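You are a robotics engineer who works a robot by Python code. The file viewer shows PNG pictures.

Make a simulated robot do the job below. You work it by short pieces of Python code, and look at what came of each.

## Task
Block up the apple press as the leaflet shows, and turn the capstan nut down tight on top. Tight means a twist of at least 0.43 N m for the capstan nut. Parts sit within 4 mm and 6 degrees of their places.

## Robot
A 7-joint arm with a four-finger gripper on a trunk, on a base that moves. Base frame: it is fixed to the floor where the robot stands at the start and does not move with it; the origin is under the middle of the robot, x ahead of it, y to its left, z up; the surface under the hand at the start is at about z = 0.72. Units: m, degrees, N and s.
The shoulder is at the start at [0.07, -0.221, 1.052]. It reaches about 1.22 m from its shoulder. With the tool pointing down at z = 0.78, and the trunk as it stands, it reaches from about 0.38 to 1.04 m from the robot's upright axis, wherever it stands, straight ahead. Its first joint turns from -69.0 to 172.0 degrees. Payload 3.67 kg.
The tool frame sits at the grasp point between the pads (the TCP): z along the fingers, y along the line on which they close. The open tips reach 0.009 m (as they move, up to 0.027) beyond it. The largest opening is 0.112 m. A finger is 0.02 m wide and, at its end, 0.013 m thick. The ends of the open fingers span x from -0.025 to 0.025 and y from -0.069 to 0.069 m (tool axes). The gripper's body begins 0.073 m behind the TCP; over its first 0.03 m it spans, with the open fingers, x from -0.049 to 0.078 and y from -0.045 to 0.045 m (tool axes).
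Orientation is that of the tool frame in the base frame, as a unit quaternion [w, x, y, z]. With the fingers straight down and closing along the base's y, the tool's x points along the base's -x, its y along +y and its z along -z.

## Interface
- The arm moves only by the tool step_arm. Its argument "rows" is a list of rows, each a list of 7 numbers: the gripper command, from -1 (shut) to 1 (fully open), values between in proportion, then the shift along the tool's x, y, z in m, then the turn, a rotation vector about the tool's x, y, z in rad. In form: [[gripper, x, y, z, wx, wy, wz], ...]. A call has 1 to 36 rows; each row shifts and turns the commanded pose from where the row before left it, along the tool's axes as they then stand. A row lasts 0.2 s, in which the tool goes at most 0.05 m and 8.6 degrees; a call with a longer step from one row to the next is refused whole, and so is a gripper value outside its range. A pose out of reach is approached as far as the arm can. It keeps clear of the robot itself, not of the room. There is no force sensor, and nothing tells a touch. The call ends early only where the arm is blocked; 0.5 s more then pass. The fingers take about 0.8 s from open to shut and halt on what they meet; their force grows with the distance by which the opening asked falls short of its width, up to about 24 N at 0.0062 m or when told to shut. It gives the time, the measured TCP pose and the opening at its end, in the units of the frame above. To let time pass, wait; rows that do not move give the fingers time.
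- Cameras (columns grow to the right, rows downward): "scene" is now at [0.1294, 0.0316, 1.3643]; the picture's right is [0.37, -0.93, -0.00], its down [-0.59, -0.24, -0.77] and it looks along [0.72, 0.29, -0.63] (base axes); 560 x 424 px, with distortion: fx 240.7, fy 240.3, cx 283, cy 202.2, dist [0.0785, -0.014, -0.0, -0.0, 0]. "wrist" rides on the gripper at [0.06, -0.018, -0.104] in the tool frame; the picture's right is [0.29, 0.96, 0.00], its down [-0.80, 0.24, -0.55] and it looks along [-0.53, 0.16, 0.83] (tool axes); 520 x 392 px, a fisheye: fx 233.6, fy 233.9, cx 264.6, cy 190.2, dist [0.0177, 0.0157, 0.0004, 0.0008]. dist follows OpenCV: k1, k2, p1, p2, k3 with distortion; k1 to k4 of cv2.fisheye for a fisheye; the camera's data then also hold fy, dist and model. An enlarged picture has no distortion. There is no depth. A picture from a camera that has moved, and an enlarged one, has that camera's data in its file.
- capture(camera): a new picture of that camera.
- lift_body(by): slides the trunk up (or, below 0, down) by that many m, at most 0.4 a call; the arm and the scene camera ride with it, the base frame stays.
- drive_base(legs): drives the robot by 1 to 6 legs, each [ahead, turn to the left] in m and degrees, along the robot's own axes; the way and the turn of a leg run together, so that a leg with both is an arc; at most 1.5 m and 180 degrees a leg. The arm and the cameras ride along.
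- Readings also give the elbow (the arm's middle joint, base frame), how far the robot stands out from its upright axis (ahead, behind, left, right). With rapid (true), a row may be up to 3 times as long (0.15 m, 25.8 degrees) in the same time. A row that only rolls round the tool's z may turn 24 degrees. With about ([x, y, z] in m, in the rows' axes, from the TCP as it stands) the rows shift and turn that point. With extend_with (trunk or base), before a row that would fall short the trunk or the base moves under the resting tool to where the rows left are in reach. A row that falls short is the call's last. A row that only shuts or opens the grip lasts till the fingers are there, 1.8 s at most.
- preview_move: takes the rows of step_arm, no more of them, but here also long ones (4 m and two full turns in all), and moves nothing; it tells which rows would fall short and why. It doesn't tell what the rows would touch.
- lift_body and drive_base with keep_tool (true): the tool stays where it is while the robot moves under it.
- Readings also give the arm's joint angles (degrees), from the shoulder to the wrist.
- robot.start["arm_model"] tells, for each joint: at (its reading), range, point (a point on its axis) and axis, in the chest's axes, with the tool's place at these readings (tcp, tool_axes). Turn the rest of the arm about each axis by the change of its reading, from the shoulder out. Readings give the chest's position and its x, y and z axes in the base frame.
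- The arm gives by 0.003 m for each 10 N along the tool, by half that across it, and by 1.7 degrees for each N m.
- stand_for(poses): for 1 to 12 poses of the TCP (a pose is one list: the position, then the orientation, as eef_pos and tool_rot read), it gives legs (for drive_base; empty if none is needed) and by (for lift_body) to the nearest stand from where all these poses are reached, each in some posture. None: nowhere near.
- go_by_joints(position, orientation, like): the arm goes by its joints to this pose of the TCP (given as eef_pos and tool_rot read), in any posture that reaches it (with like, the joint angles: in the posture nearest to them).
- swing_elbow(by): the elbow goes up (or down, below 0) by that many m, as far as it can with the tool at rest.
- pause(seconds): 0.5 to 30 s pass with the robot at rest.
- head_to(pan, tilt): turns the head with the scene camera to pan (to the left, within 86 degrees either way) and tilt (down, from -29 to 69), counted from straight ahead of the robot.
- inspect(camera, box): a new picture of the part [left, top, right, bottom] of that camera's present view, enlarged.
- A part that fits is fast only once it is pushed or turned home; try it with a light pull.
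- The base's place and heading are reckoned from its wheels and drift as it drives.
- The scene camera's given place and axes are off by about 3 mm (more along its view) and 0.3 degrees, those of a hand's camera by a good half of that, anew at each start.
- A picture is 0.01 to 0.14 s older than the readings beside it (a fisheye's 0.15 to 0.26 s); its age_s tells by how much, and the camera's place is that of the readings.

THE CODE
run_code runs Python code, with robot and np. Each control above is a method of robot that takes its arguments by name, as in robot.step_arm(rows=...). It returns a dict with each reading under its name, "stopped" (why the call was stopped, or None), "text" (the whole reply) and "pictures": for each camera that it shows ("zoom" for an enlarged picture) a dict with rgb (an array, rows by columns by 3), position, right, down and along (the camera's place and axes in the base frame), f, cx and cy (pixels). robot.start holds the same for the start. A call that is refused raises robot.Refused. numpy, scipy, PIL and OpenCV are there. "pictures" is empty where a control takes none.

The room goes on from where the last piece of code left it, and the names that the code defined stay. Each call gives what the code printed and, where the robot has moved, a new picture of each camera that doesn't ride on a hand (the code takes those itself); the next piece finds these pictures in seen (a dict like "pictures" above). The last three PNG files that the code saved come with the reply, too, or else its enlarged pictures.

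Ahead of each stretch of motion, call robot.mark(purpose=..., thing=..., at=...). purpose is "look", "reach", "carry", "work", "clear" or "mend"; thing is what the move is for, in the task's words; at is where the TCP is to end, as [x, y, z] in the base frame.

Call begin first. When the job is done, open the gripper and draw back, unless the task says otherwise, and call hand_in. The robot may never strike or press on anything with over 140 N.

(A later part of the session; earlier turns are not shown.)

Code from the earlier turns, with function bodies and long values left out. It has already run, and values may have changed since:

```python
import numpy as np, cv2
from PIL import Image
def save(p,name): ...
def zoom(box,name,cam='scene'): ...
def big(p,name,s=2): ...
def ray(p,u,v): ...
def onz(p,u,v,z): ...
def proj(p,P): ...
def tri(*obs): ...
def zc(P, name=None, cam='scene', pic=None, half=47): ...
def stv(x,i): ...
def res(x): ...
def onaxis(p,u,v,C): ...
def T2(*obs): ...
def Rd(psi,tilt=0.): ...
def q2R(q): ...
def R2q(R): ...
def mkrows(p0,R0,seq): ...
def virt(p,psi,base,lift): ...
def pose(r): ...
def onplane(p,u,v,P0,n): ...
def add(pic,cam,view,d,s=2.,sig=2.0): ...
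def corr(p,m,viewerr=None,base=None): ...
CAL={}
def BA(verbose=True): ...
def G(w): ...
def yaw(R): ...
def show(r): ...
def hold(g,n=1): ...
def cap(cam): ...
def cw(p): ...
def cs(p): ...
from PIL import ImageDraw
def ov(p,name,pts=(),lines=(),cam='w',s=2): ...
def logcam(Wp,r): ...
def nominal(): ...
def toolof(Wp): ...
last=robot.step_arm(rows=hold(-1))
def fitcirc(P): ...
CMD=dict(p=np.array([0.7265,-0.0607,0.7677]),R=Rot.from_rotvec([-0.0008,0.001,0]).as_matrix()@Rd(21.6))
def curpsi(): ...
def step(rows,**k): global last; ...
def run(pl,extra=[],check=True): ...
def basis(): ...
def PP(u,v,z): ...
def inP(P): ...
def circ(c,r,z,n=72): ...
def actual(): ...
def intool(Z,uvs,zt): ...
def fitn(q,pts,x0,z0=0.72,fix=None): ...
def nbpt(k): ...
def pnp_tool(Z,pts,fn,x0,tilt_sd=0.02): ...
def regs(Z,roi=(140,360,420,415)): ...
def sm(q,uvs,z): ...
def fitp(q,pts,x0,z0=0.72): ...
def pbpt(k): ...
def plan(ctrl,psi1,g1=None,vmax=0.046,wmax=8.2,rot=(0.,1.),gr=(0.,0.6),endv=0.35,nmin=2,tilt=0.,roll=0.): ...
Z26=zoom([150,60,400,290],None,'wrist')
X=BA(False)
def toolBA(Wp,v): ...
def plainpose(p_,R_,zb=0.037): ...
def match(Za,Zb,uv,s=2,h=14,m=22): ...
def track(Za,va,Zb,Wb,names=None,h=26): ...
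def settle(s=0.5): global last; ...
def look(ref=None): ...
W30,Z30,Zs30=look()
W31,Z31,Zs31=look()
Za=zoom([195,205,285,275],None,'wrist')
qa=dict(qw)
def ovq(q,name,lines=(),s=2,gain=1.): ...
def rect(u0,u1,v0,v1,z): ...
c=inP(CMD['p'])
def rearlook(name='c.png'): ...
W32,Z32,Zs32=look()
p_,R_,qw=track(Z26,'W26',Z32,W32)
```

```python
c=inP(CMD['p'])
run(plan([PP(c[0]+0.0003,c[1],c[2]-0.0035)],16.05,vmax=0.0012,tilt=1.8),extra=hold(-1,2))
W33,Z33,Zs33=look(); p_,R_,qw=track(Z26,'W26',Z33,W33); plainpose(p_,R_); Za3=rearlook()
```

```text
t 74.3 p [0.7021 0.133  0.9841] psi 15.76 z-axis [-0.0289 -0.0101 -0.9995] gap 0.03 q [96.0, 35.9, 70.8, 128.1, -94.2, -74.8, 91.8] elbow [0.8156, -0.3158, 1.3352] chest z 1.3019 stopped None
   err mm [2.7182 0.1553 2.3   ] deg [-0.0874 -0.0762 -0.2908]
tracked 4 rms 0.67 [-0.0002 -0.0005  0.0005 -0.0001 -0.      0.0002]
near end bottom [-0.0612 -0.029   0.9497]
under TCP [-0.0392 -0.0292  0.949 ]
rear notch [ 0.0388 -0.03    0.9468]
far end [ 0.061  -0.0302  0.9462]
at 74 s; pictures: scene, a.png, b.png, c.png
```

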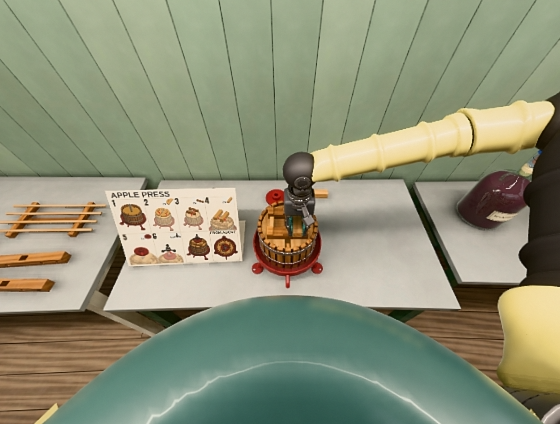

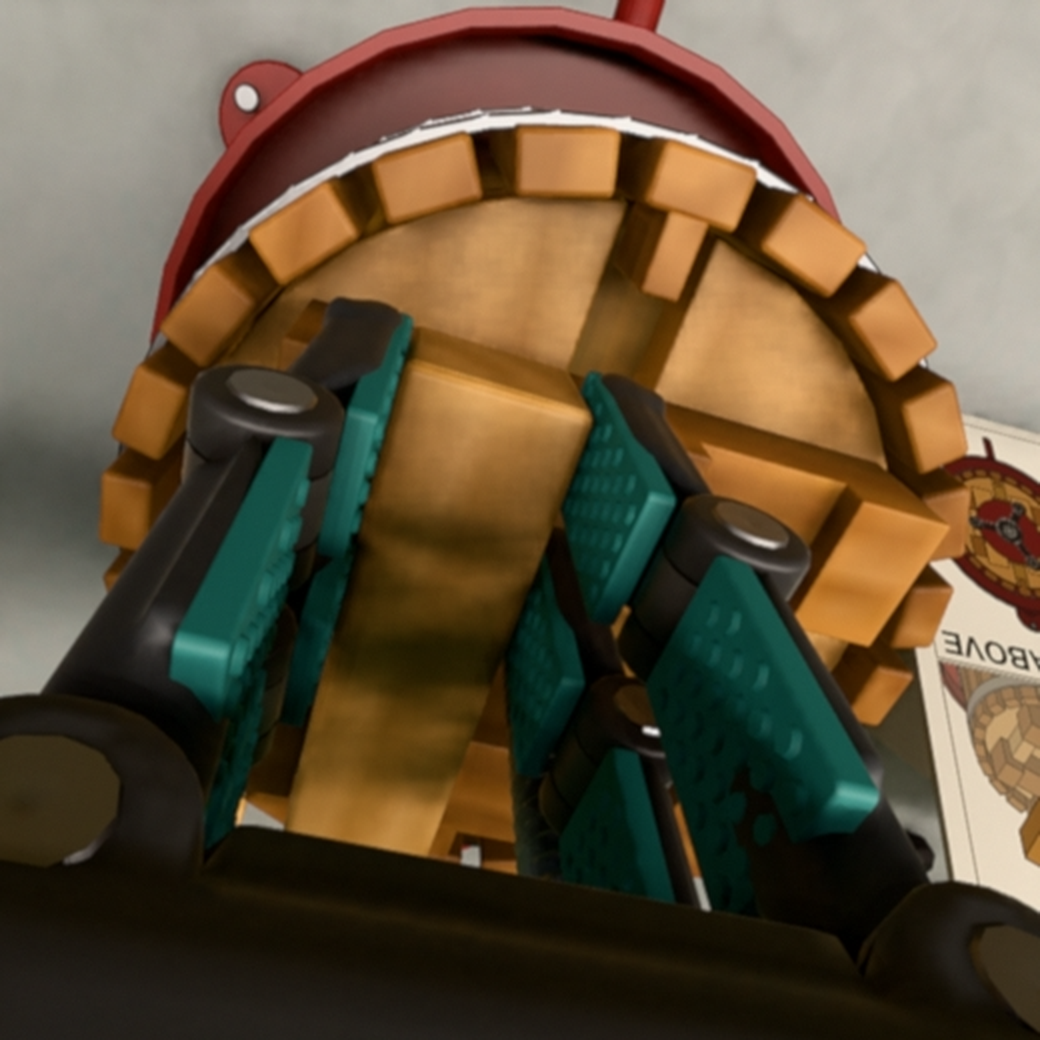

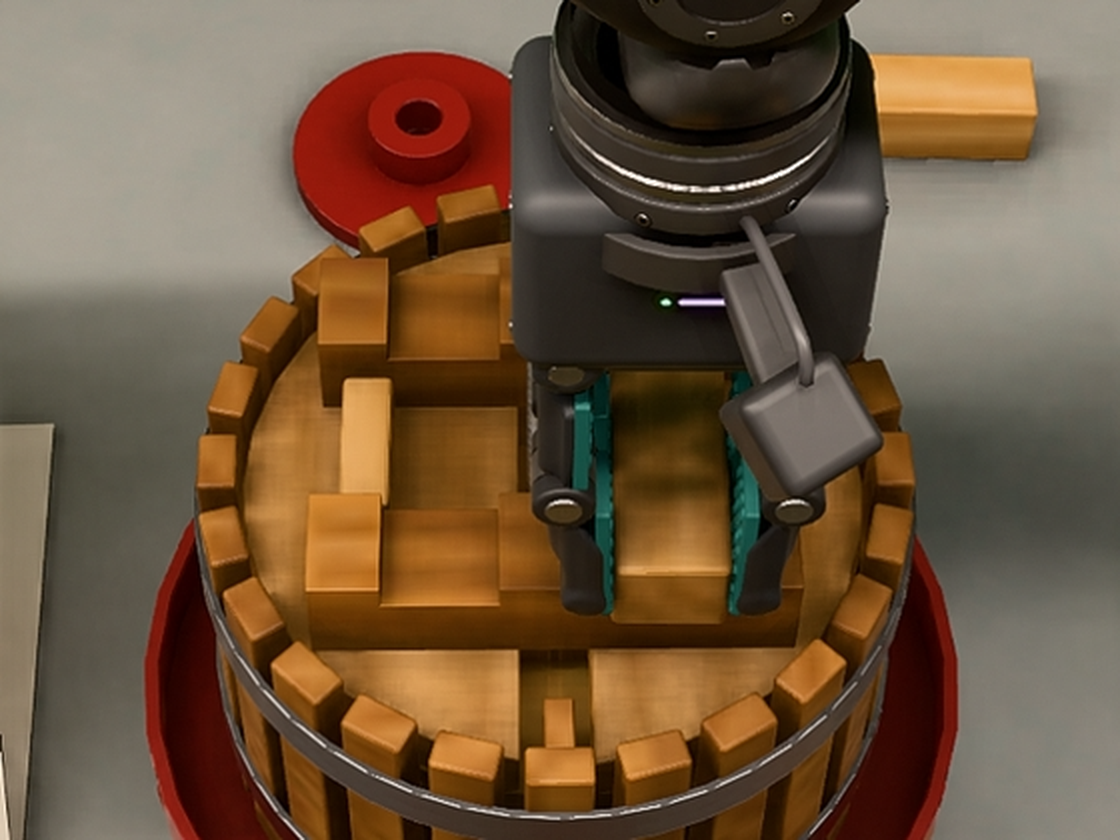

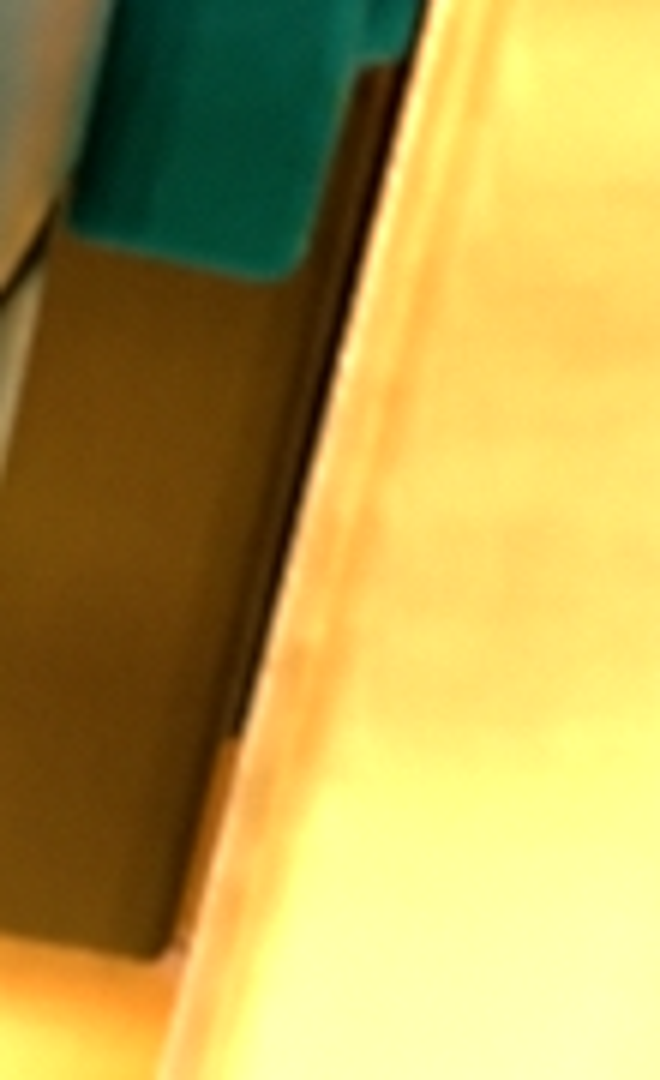

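```python
robot.mark(purpose='clear',thing='first plain block',at=[CMD['p'][0],CMD['p'][1],1.05])
step(hold(G(0.039))+hold(G(0.039),1))
W34,Z34,Zs34=look(); Za4=rearlook()
```

```text
t 75.1 p [0.7007 0.1328 0.9819] psi 15.76 z-axis [-0.0272 -0.0078 -0.9996] gap 0.0388 q [95.8, 36.0, 70.7, 128.1, -94.6, -74.6, 91.8] elbow [0.8135, -0.3175, 1.3351] chest z 1.3018 stopped None
   err mm [ 1.3182 -0.0447  0.1   ] deg [ 0.0421 -0.1737 -0.2923]
at 75 s; pictures: scene, a.png, b.png, c.png
```

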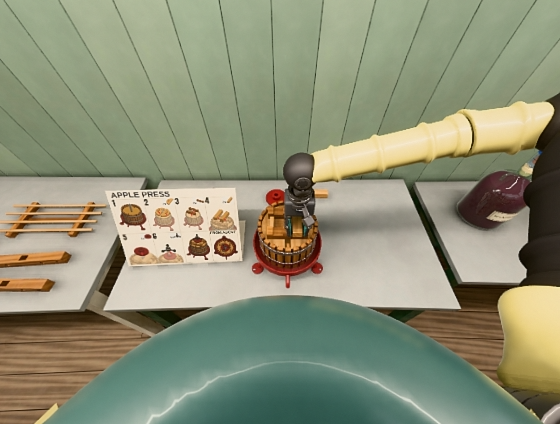

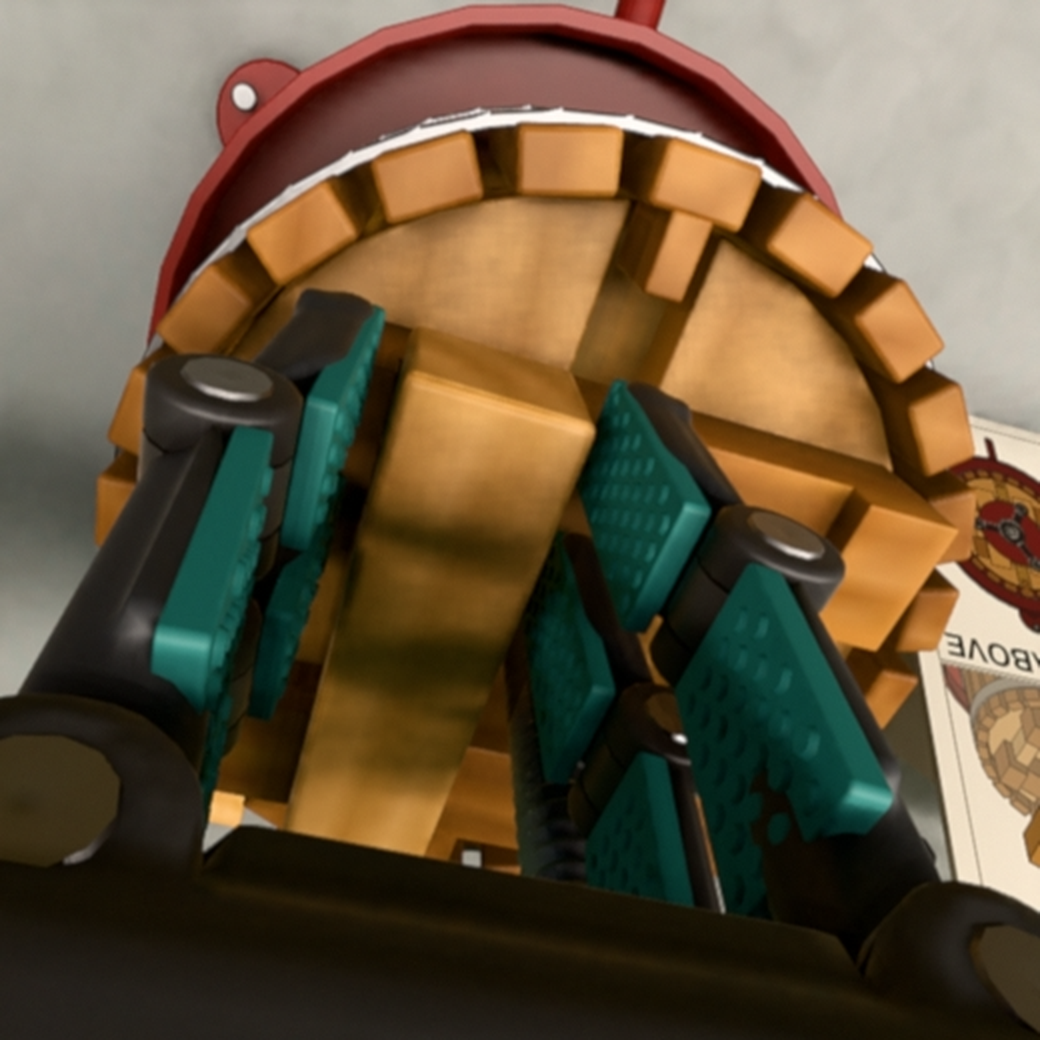

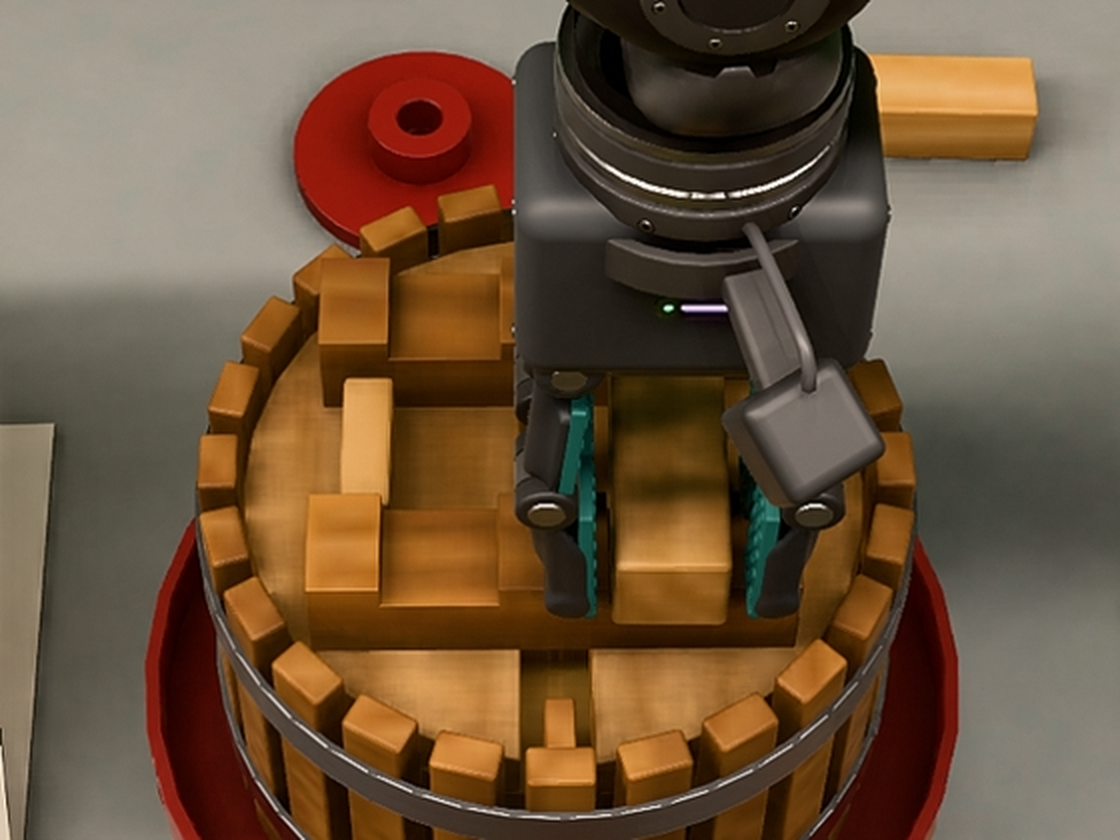

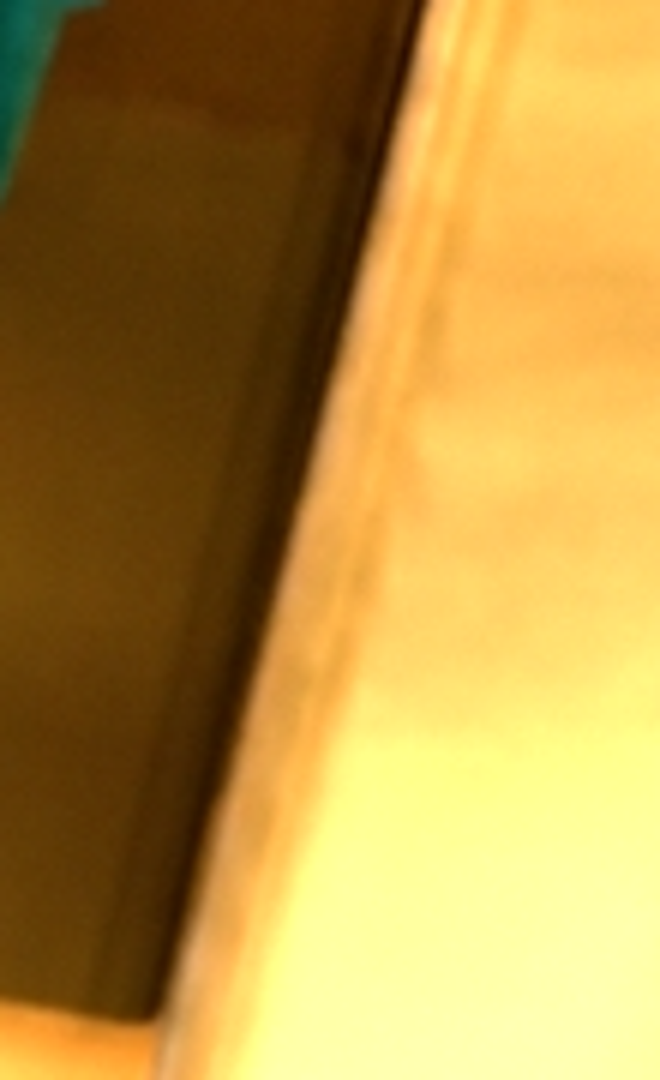

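```python
P=np.array([X['p1'+s] for s in('NL','NR','FL','FR')]); cp1=P.mean(0); d=P[0]+P[2]-P[1]-P[3]; d[2]=0; d/=np.linalg.norm(d); ap1=np.degrees(np.arctan2(d[1],d[0])); g1=cp1-0.039*d; print(g1,ap1,inP(g1))
c=inP(CMD['p'])
robot.mark(purpose='reach',thing='second plain block',at=[g1[0],g1[1],0.758])
pl=plan([PP(c[0]-0.003,c[1],1.02),PP(c[0]-0.003,c[1],1.09),PP(0.13,-0.11,1.08),[g1[0],g1[1],0.98],[g1[0],g1[1],0.81]],ap1,G(0.048),rot=(0.17,0.85),gr=(0.3,0.7),endv=0.25)
for P_,R,g in pl['seq']: print(inP(P_),round(yaw(R),1))
run(pl,extra=hold(G(0.048),1))
W35=cap('wrist'); logcam(W35,last); print(toolof(W35)[0])
Z35=zoom([180,70,370,260],None,'wrist'); ov(Z35,'a.png',[X[k] for k in X if k.startswith('p1')])
Zs35=zoom([241,185,335,255],None); big(Zs35,'b.png'); big(W35,'w.png')
```

```text
[1.0595 0.0894 0.7469] 104.04749597260928 [ 0.294  -0.1708  0.7469]
[-0.041  -0.0279  1.0065] 16.0
[-0.0424 -0.0279  1.0515] 16.0
[-0.0182 -0.0394  1.0808] 17.6
[ 0.0163 -0.0558  1.0855] 25.6
[ 0.0512 -0.0724  1.0845] 33.7
[ 0.086  -0.0885  1.0798] 41.7
[ 0.1205 -0.1037  1.0714] 49.7
[ 0.1543 -0.1179  1.0594] 57.7
[ 0.1872 -0.131   1.044 ] 65.8
[ 0.2189 -0.143   1.0255] 73.8
[ 0.246  -0.153   0.9999] 81.8
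[ 0.266  -0.1604  0.9678] 89.8
[ 0.2794 -0.1654  0.932 ] 97.8
[ 0.288  -0.1686  0.8929] 104.0
[ 0.2929 -0.1703  0.8482] 104.0
[ 0.2939 -0.1707  0.8213] 104.0
[ 0.294  -0.1708  0.81  ] 104.0
t 79.0 p [1.0613 0.0895 0.8087] psi 103.97 z-axis [-0.0003  0.0028 -1.    ] gap 0.0477 q [81.3, 31.9, 72.1, 76.0, -92.0, -66.4, -42.5] elbow [0.821, -0.28, 1.2225] chest z 1.3026 stopped None
   err mm [ 1.8341  0.1484 -1.3   ] deg [ 0.1608  0.0198 -0.0788]
[1.0609 0.0893 0.8087]
at 79 s; pictures: scene, a.png, b.png, w.png
```

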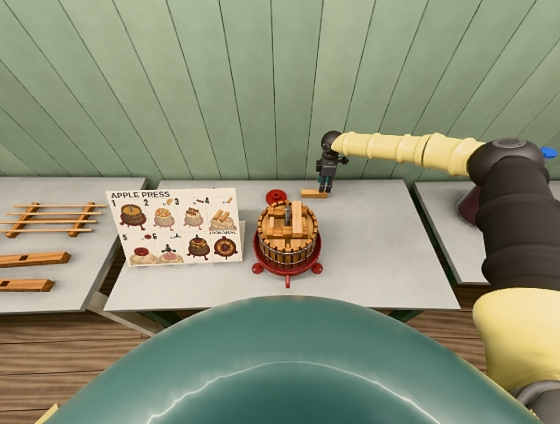

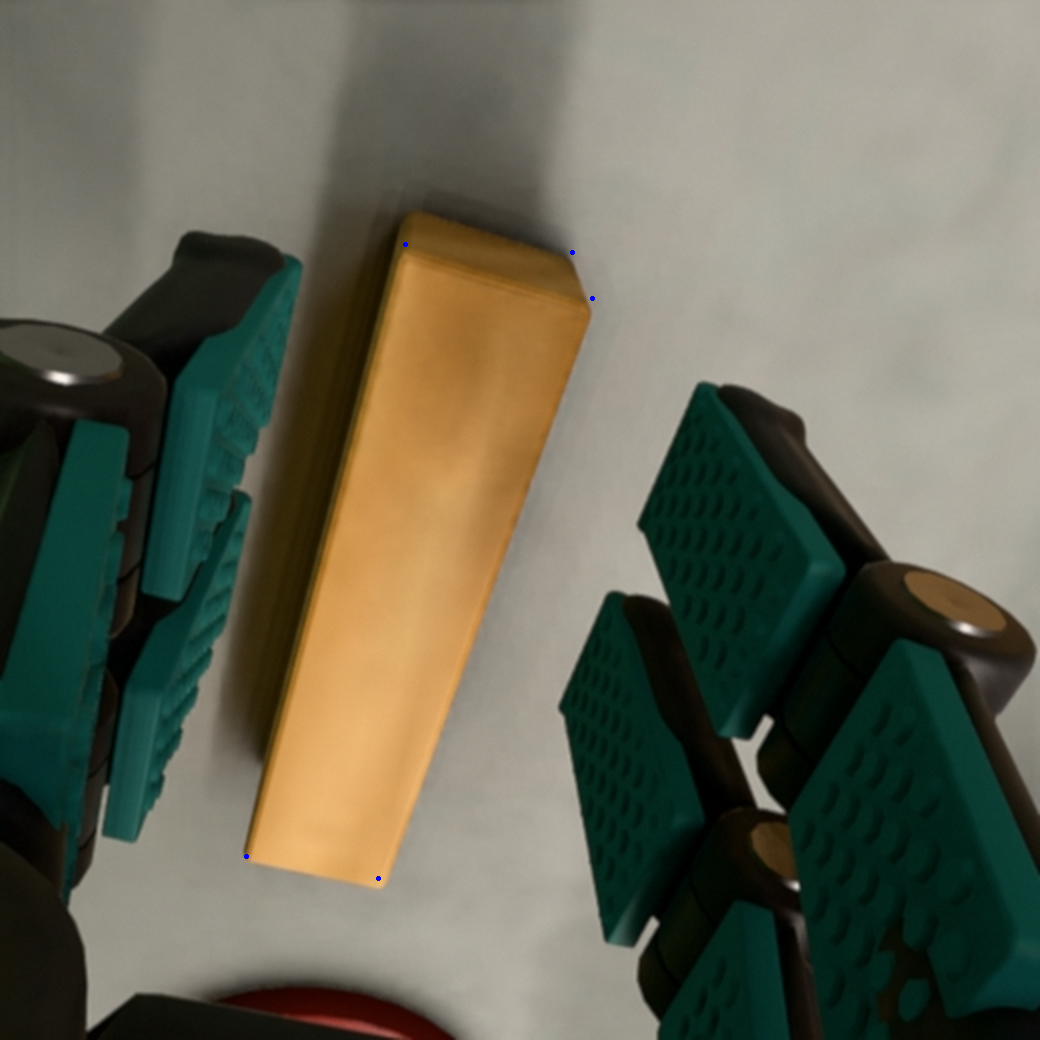

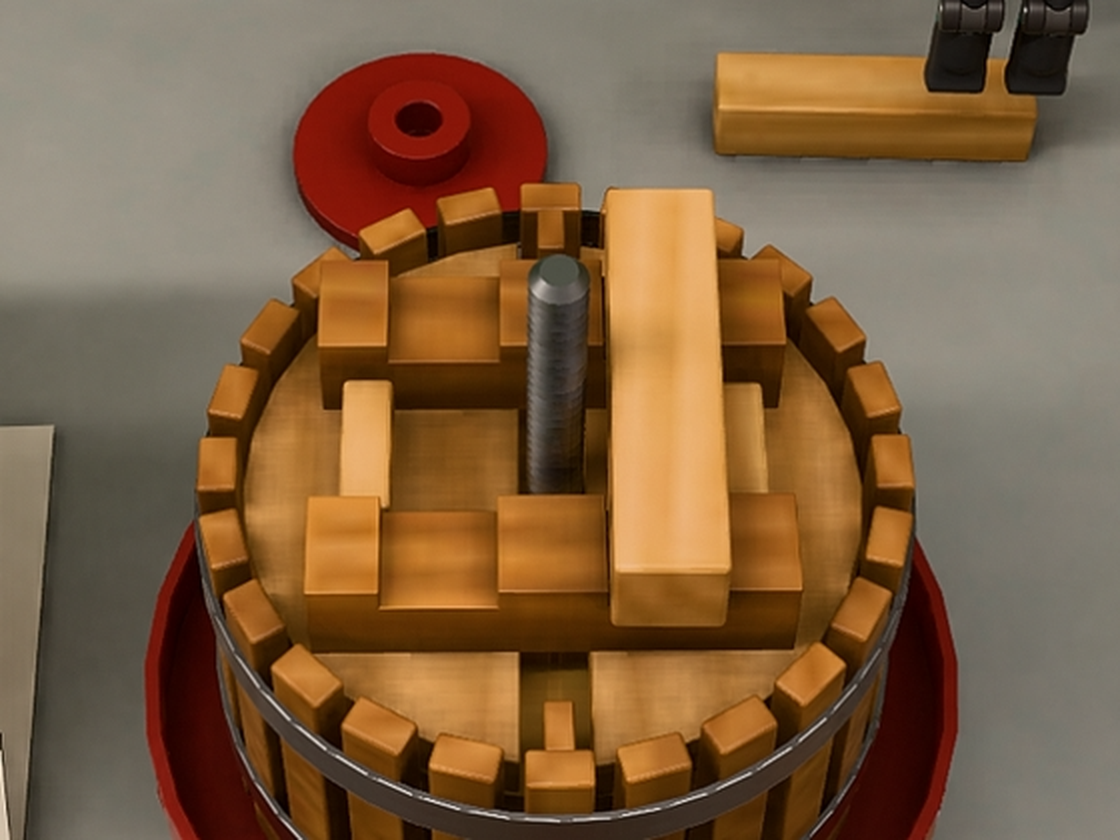

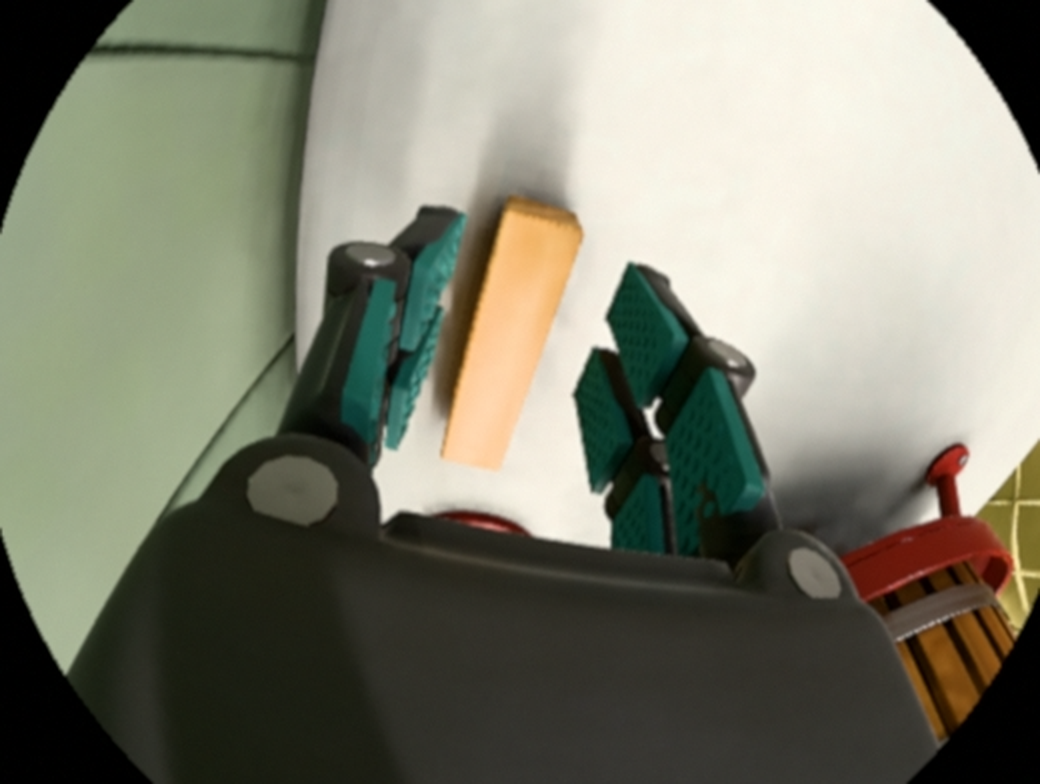

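```python
q=regs(Zs35,(100,330,280,415))
for z in (0.975,0.977):
    T=sm(q,[(613,572),(730,572),(607,189),(714,189)],z); print(z,T,T.mean(0))
print('bottom',sm(q,[(612,625),(726,625)],0.946))
print('front L notch',sm(q,[(378,594),(497,593),(380,496),(497,495)],0.9535)); print('rear L notch',sm(q,[(388,347),(499,346),(388,261),(499,261)],0.9535))
print('front ends',sm(q,[(305,594),(803,590),(306,496),(795,493)],0.9535))
xp1=fitp(cw(Z35),[((-1,1,1),(594,308)),((-1,-1,1),(403,250)),((1,1,1),(385,889)),((1,-1,1),(247,860)),((-1,1,0),(572,258)),((-1,-1,0),(411,209))],[cp1[0],cp1[1],np.radians(ap1),0.122,0.0295,0.029])
```

```text
shift 0.66 1.99 0.969
0.975 [[-0.0609 -0.0129  0.975 ]
 [-0.061  -0.0424  0.975 ]
 [ 0.0625 -0.0146  0.975 ]
 [ 0.0623 -0.0443  0.975 ]] [ 0.0007 -0.0286  0.975 ]
0.977 [[-0.0621 -0.0128  0.977 ]
 [-0.0622 -0.0422  0.977 ]
 [ 0.0609 -0.0145  0.977 ]
 [ 0.0607 -0.0442  0.977 ]] [-0.0007 -0.0284  0.977 ]
bottom [[-0.0594 -0.0135  0.946 ]
 [-0.0595 -0.0431  0.946 ]]
front L notch [[-0.0542  0.0472  0.9535]
 [-0.0541  0.0164  0.9535]
 [-0.0242  0.0474  0.9535]
 [-0.0241  0.0163  0.9535]]
rear L notch [[0.0243 0.0463 0.9535]
 [0.0244 0.0157 0.9535]
 [0.054  0.0469 0.9535]
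 [0.0538 0.0156 0.9535]]
front ends [[-0.0541  0.0661  0.9535]
 [-0.0536 -0.0629  0.9535]
 [-0.0241  0.067   0.9535]
 [-0.0239 -0.0628  0.9535]]
[1.0497 0.1269 1.8227 0.1215 0.0283 0.0291] 104.43262758620594 rms 0.4534790051858015
at 79 s; pictures: none, as the robot has not moved
```

```python
d=np.array([np.cos(xp1[2]),np.sin(xp1[2])]); g=xp1[:2]-0.039*d
e=0.5*(actual()+toolof(W35)[0])-CMD['p']
t=np.array([g[0],g[1],0.7585])-np.array([0.7,0.7,0.3])*e
run(plan([[t[0],t[1],0.785],t],104.5,G(0.044),vmax=0.022))
step(hold(-1,2))
W36=cap('wrist'); logcam(W36,last); print(toolof(W36)[0],g)
Z36=zoom([150,60,400,290],None,'wrist'); big(Z36,'a.png')
robot.mark(purpose='carry',thing='second plain block',at=list(PP(-0.039,0.0315,0.984)))
p=CMD['p']
pl=plan([[p[0],p[1],0.83],[p[0]-0.01,p[1],1.06],PP(0.10,-0.04,1.11),PP(-0.042,0.04,1.11),PP(-0.042,0.034,1.04),PP(-0.042,0.0325,0.996)],15.95,rot=(0.12,0.8),endv=0.2,tilt=-1.5)
for P_,R,g in pl['seq']: print(inP(P_),round(yaw(R),1),inP(P_+R@[-0.1,0,0.038]))
```

```text
t 80.0 p [1.0599 0.0886 0.758 ] psi 104.38 z-axis [-0.0044  0.0009 -1.    ] gap 0.0435 q [78.6, 30.1, 70.7, 72.6, -92.2, -63.3, -44.0] elbow [0.82, -0.2654, 1.2003] chest z 1.3013 stopped None
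   err mm [ 1.6632 -0.5478 -0.8885] deg [ 0.0497  0.2514 -0.1193]
t 80.7 p [1.0602 0.0882 0.7585] psi 104.54 z-axis [-0.0007  0.0056 -1.    ] gap 0.0299 q [78.7, 30.3, 70.6, 72.8, -92.4, -63.0, -43.9] elbow [0.8186, -0.2673, 1.1959] chest z 1.3013 stopped None
   err mm [ 1.9632 -0.9478 -0.3885] deg [0.3215 0.0409 0.0415]
[1.0593 0.0873 0.7585] [1.0594 0.0892]
[ 0.2926 -0.1706  0.7829] 104.5 [ 0.2958 -0.0706  0.7449]
[ 0.2919 -0.1704  0.8266] 104.5 [ 0.2951 -0.0704  0.7886]
[ 0.2907 -0.17    0.8703] 100.9 [ 0.3001 -0.0704  0.8324]
[ 0.2892 -0.1696  0.9139] 93.4 [ 0.3116 -0.072   0.8762]
[ 0.2872 -0.1689  0.9575] 85.9 [ 0.3221 -0.075   0.9201]
[ 0.2792 -0.164   1.0001] 78.4 [ 0.3262 -0.0754  0.9629]
[ 0.2612 -0.152   1.0378] 70.8 [ 0.3195 -0.0703  1.0008]
[ 0.2337 -0.1332  1.0657] 63.3 [ 0.3022 -0.0597  1.0289]
[ 0.2006 -0.1102  1.0822] 55.8 [ 0.2782 -0.0463  1.0457]
[ 0.1655 -0.0859  1.0917] 48.2 [ 0.2509 -0.0327  1.0554]
[ 0.1298 -0.062   1.0995] 40.7 [ 0.2215 -0.0204  1.0634]
[ 0.0935 -0.0386  1.1054] 33.2 [ 0.1899 -0.0093  1.0695]
[ 0.0564 -0.0158  1.1091] 25.7 [0.1559 0.0005 1.0735]
[0.0185 0.0059 1.1098] 18.1 [0.1194 0.0091 1.0744]
[-0.0193  0.0266  1.1034] 16.0 [0.0817 0.026  1.068 ]
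[-0.042   0.0368  1.0723] 16.0 [0.059  0.0361 1.0369]
[-0.042   0.0339  1.0287] 16.0 [0.059  0.0332 0.9934]
[-0.042   0.0328  1.0047] 16.0 [0.059  0.0322 0.9694]
[-0.042   0.0325  0.996 ] 16.0 [0.059  0.0319 0.9606]
at 81 s; pictures: scene, a.png
```

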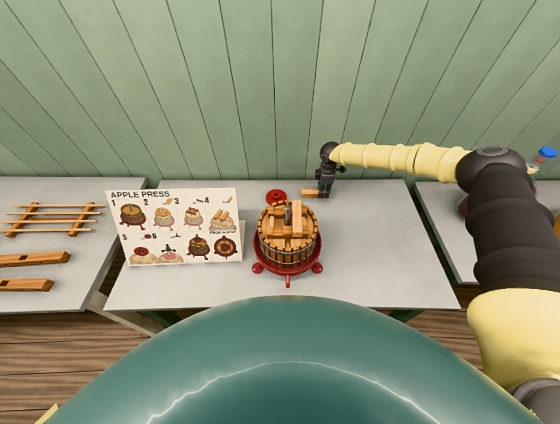

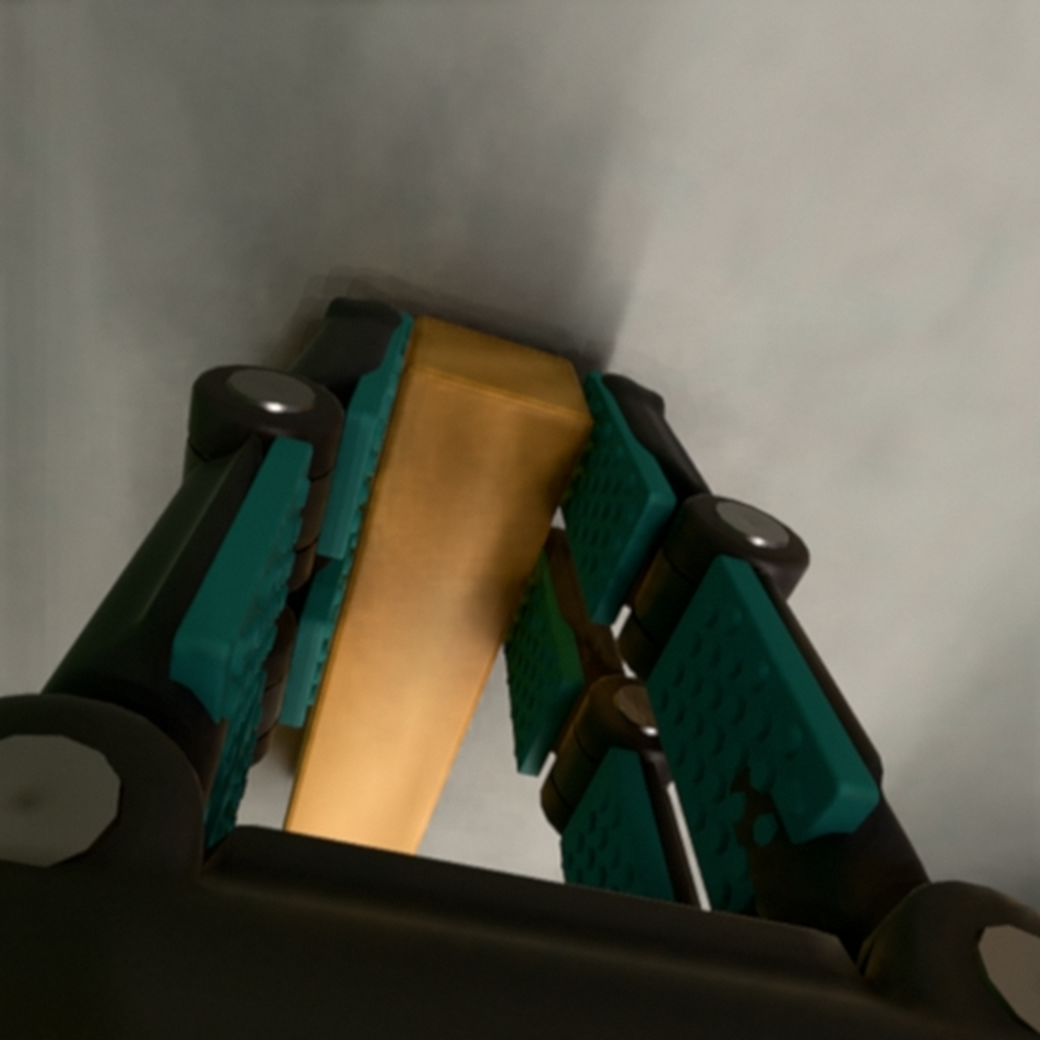

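```python
print(intool(Z36,[(284,830),(416,853),(402,365),(592,417)],0.0095))
run(pl,extra=hold(-1,2))
W37,Z37,Zs37=look(); logcam(W37,last); print(inP(actual()),inP(toolof(W37)[0]))
ov(Z37,'a.png',[stv(CAL['bk'],i) for i in range(24)])
Za5=zoom([195,205,285,275],None,'wrist'); ovq(cw(Za5),'c.png',gain=1.3)
```

```text
[[-0.0815 -0.0147  0.0095]
 [-0.0808  0.0141  0.0095]
 [ 0.0226 -0.0151  0.0095]
 [ 0.0231  0.0139  0.0095]]
t 85.0 p [0.6801 0.1889 0.996 ] psi 15.76 z-axis [ 0.0249  0.0095 -0.9996] gap 0.0299 q [98.4, 28.2, 70.7, 127.2, -94.9, -73.6, 98.7] elbow [0.8293, -0.2452, 1.3567] chest z 1.2995 stopped None
   err mm [ 0.1938 -1.1589  0.    ] deg [ 0.1376  0.0146 -0.1907]
[-0.0421  0.0313  0.996 ] [-0.0418  0.0316  0.9954]
at 85 s; pictures: scene, b.png, a.png, c.png
```

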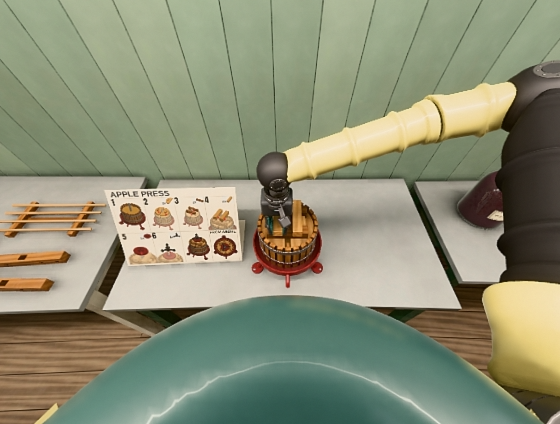

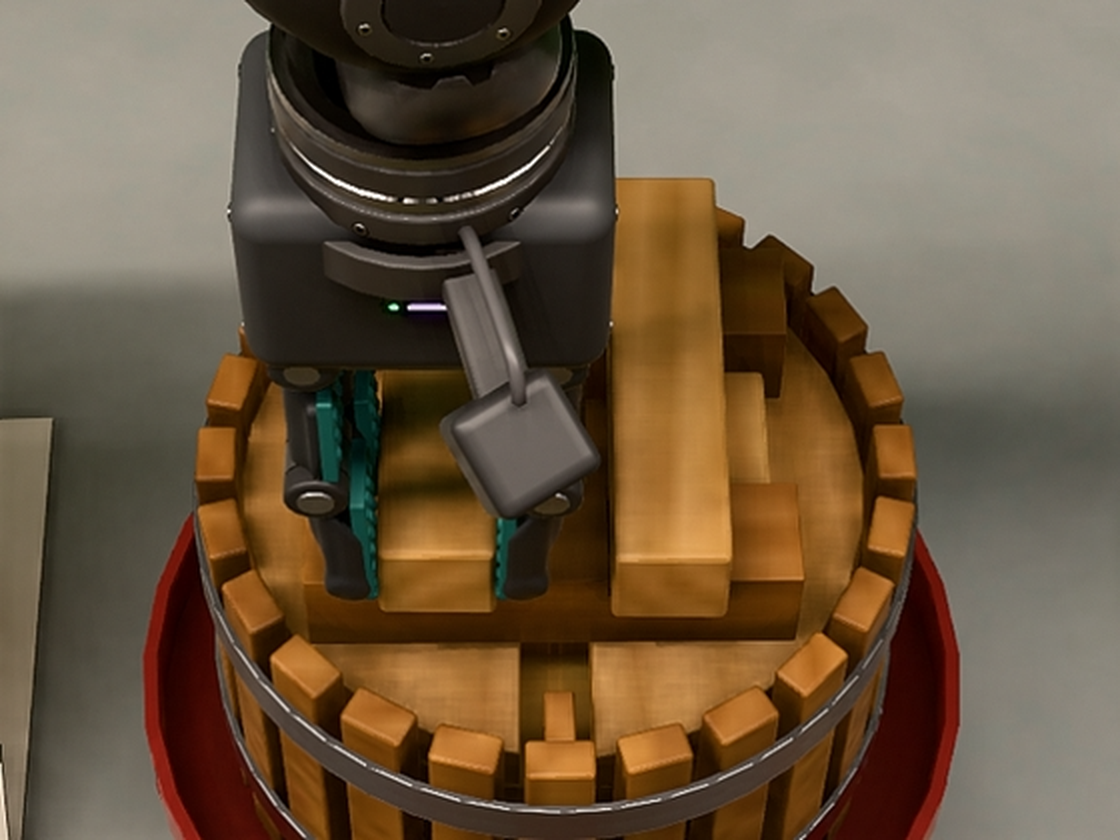

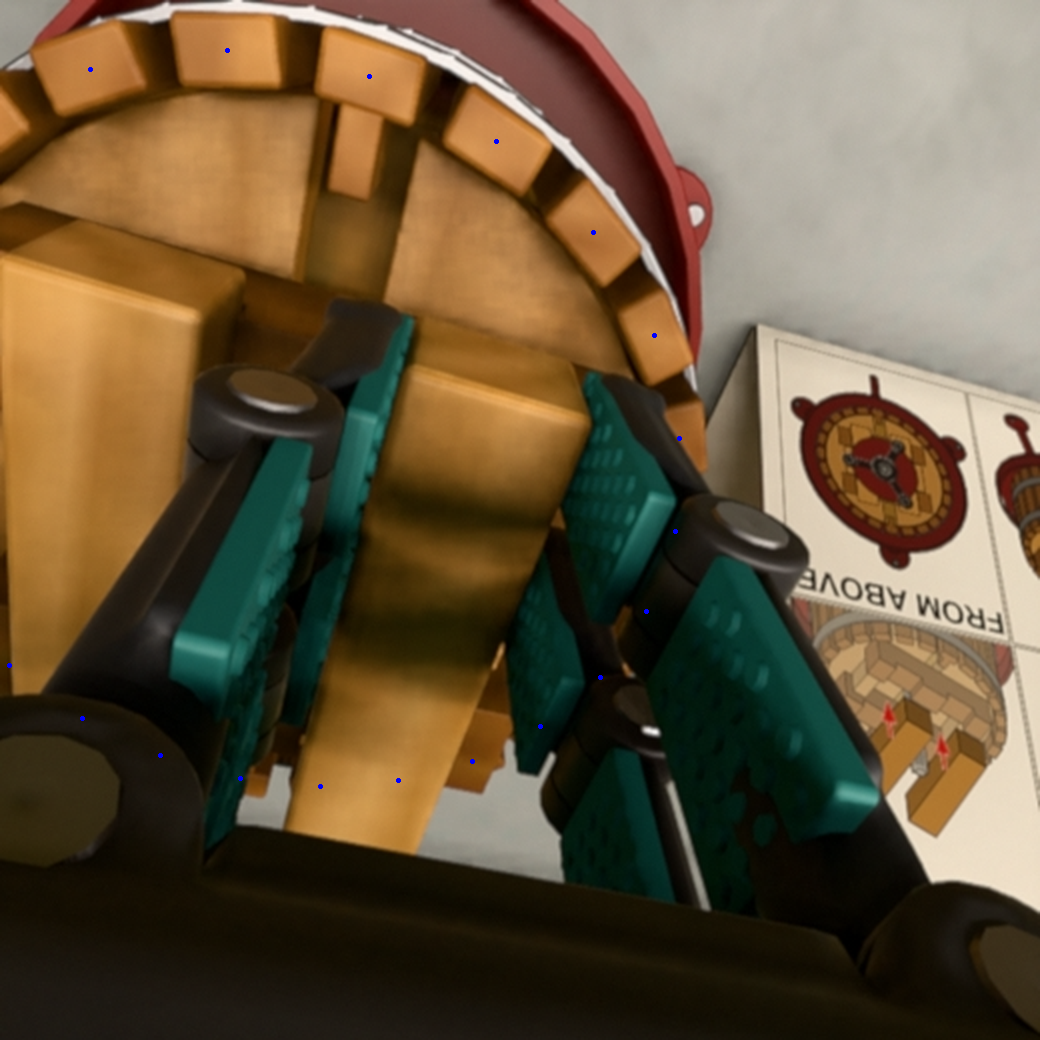

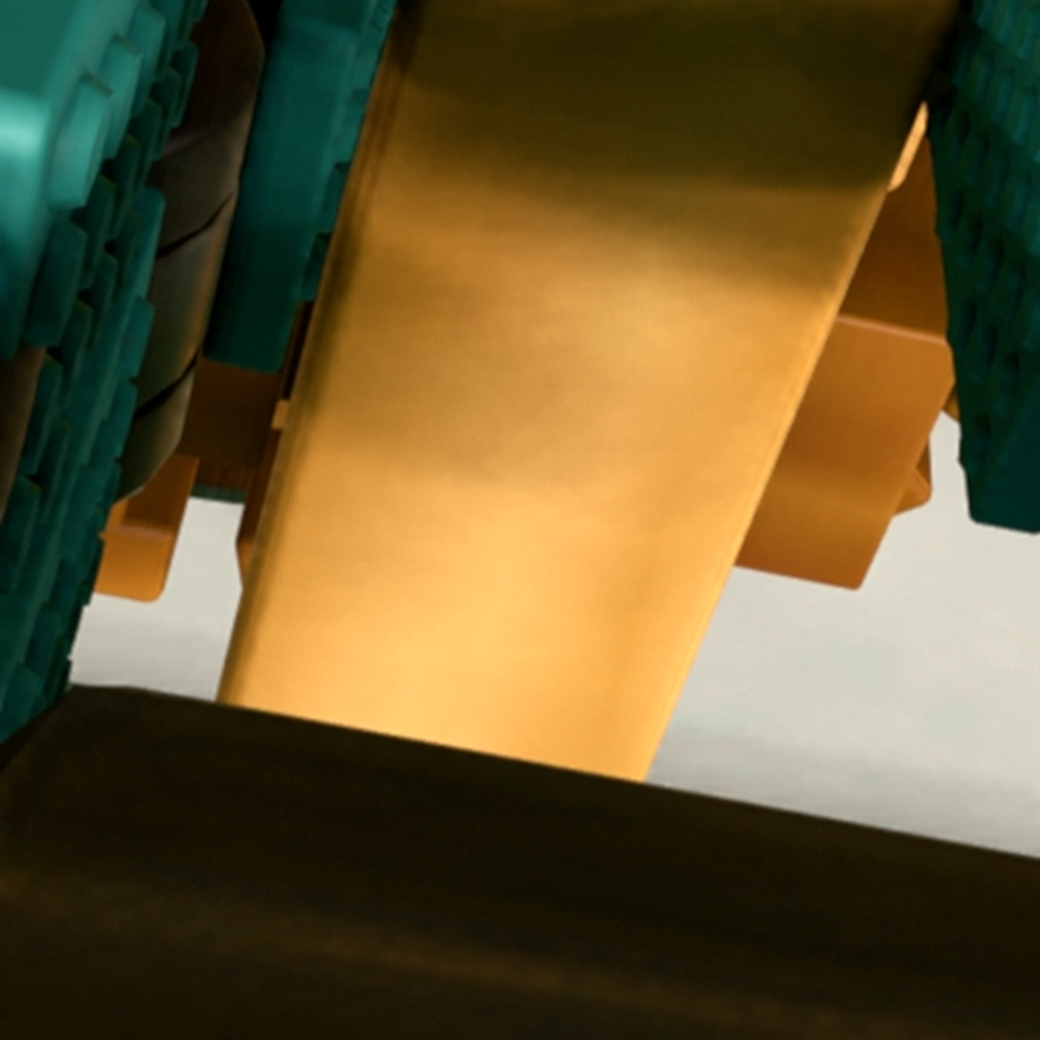

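```python
add(Z37,'w','W37',{('st',0):(370,75),('st',1):(227,49),('st',2):(89,67),('st',23):(497,139),('st',22):(594,231),('st',21):(655,335)},sig=3)
X=BA(False); print(CAL['bk'],CAL['ve']['W37'])
plainpose(*toolBA(W37,'W37'),zb=0.0385)
q=regs(Zs37,(100,330,280,415)); print('near end',sm(q,[(381,610),(494,610)],0.957),sm(q,[(378,558),(496,558)],0.986),'front block ends',sm(q,[(304,583),(804,580)],0.9535))
qa=corr(Za5,CAL['mw'],CAL['ve']['W37'])
print('hump edge',sm(qa,[(259,468),(274,402),(297,305)],0.9535),'block edge',sm(qa,[(273,468),(288,402),(309,305)],0.959),'outer end',sm(qa,[(859,590),(953,380)],0.9535),inP(qa['position']))
Image.fromarray(np.clip(Za5['rgb'][140:320,90:200]*1.8,0,255).astype(np.uint8)).resize((660,1080),Image.BICUBIC).save('c.png')
```

```text
[0.7293 0.1707 0.9319 0.0935 0.2849] [ 0.0002  0.0001 -0.0001  0.0001 -0.0001  0.    ]
near end bottom [-0.0626  0.0319  0.9562]
under TCP [-0.0406  0.0317  0.9568]
rear notch [0.0374 0.031  0.959 ]
far end [0.0596 0.0308 0.9596]
shift -0.14 -2.8 0.933
near end [[-0.0638  0.0457  0.957 ]
 [-0.064   0.0167  0.957 ]] [[-0.0658  0.0453  0.986 ]
 [-0.066   0.0161  0.986 ]] front block ends [[-0.0536  0.066   0.9535]
 [-0.0535 -0.0636  0.9535]]
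hump edge [[0.0553 0.0149 0.9535]
 [0.0476 0.0148 0.9535]
 [0.0367 0.0148 0.9535]] block edge [[0.0489 0.0159 0.959 ]
 [0.0414 0.0159 0.959 ]
 [0.031  0.0157 0.959 ]] outer end [[0.0556 0.0656 0.9535]
 [0.03   0.0655 0.9535]] [-0.1034  0.0153  1.0959]
at 85 s; pictures: c.png
```

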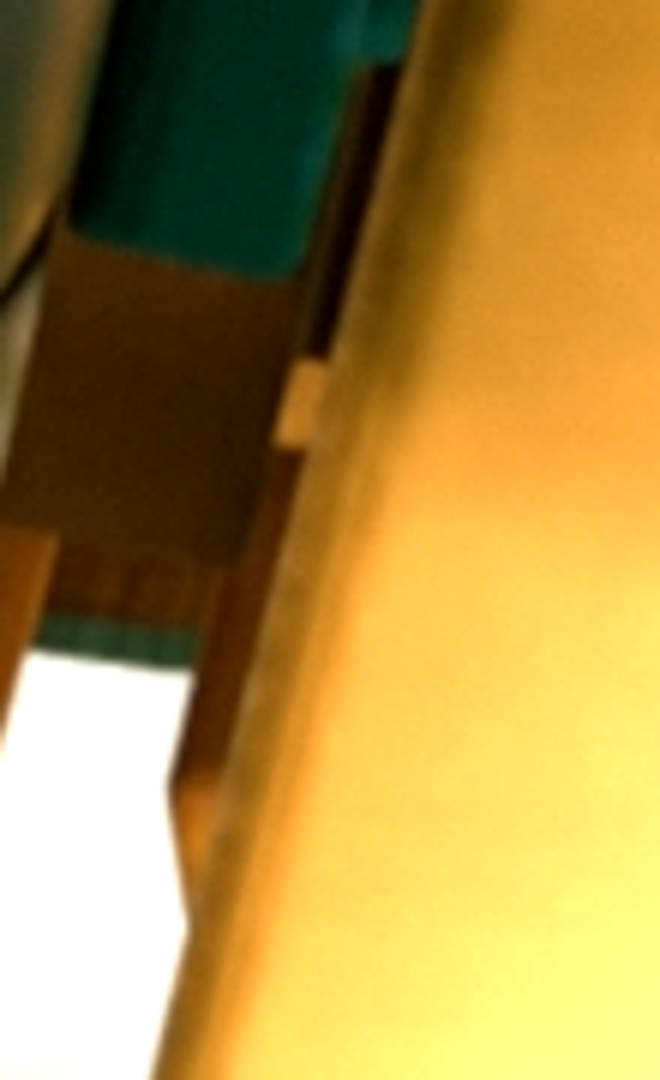

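```python
c=inP(CMD['p'])
run(plan([PP(c[0]+0.0018,c[1],c[2]-0.0018)],15.62,vmax=0.002,tilt=-1.5),extra=hold(-1,2))
W38,Z38,Zs38=look(); p_,R_,qw=track(Z37,'W37',Z38,W38); plainpose(p_,R_,0.0385); Za6=rearlook()
q=regs(Zs38,(100,330,280,415)); m_=match(Zs37,Zs38,(437,590),h=32,m=12); print(m_,sm(q,[(m_[0][0]+0.5,m_[0][1]+20)],0.955))
```

```text
t 85.9 p [0.6825 0.1903 0.9942] psi 15.28 z-axis [ 0.0227  0.0111 -0.9997] gap 0.0299 q [97.3, 28.3, 71.1, 126.6, -95.5, -73.9, 98.8] elbow [0.8279, -0.246, 1.3482] chest z 1.3038 stopped None
   err mm [ 0.8663 -0.2648  0.    ] deg [ 0.2413  0.1456 -0.3287]
tracked 6 rms 0.30 [-0.0007 -0.      0.0002 -0.      0.0001 -0.0001]
near end bottom [-0.0603  0.0324  0.9555]
under TCP [-0.0383  0.0321  0.9561]
rear notch [0.0396 0.0307 0.9581]
far end [0.0618 0.0303 0.9587]
shift 0.49 0.95 0.926
((np.float64(433.82140576839447), np.float64(593.3761868476868)), 0.9541875720024109) [[-0.0615  0.0324  0.955 ]]
at 86 s; pictures: scene, a.png, b.png, c.png
```

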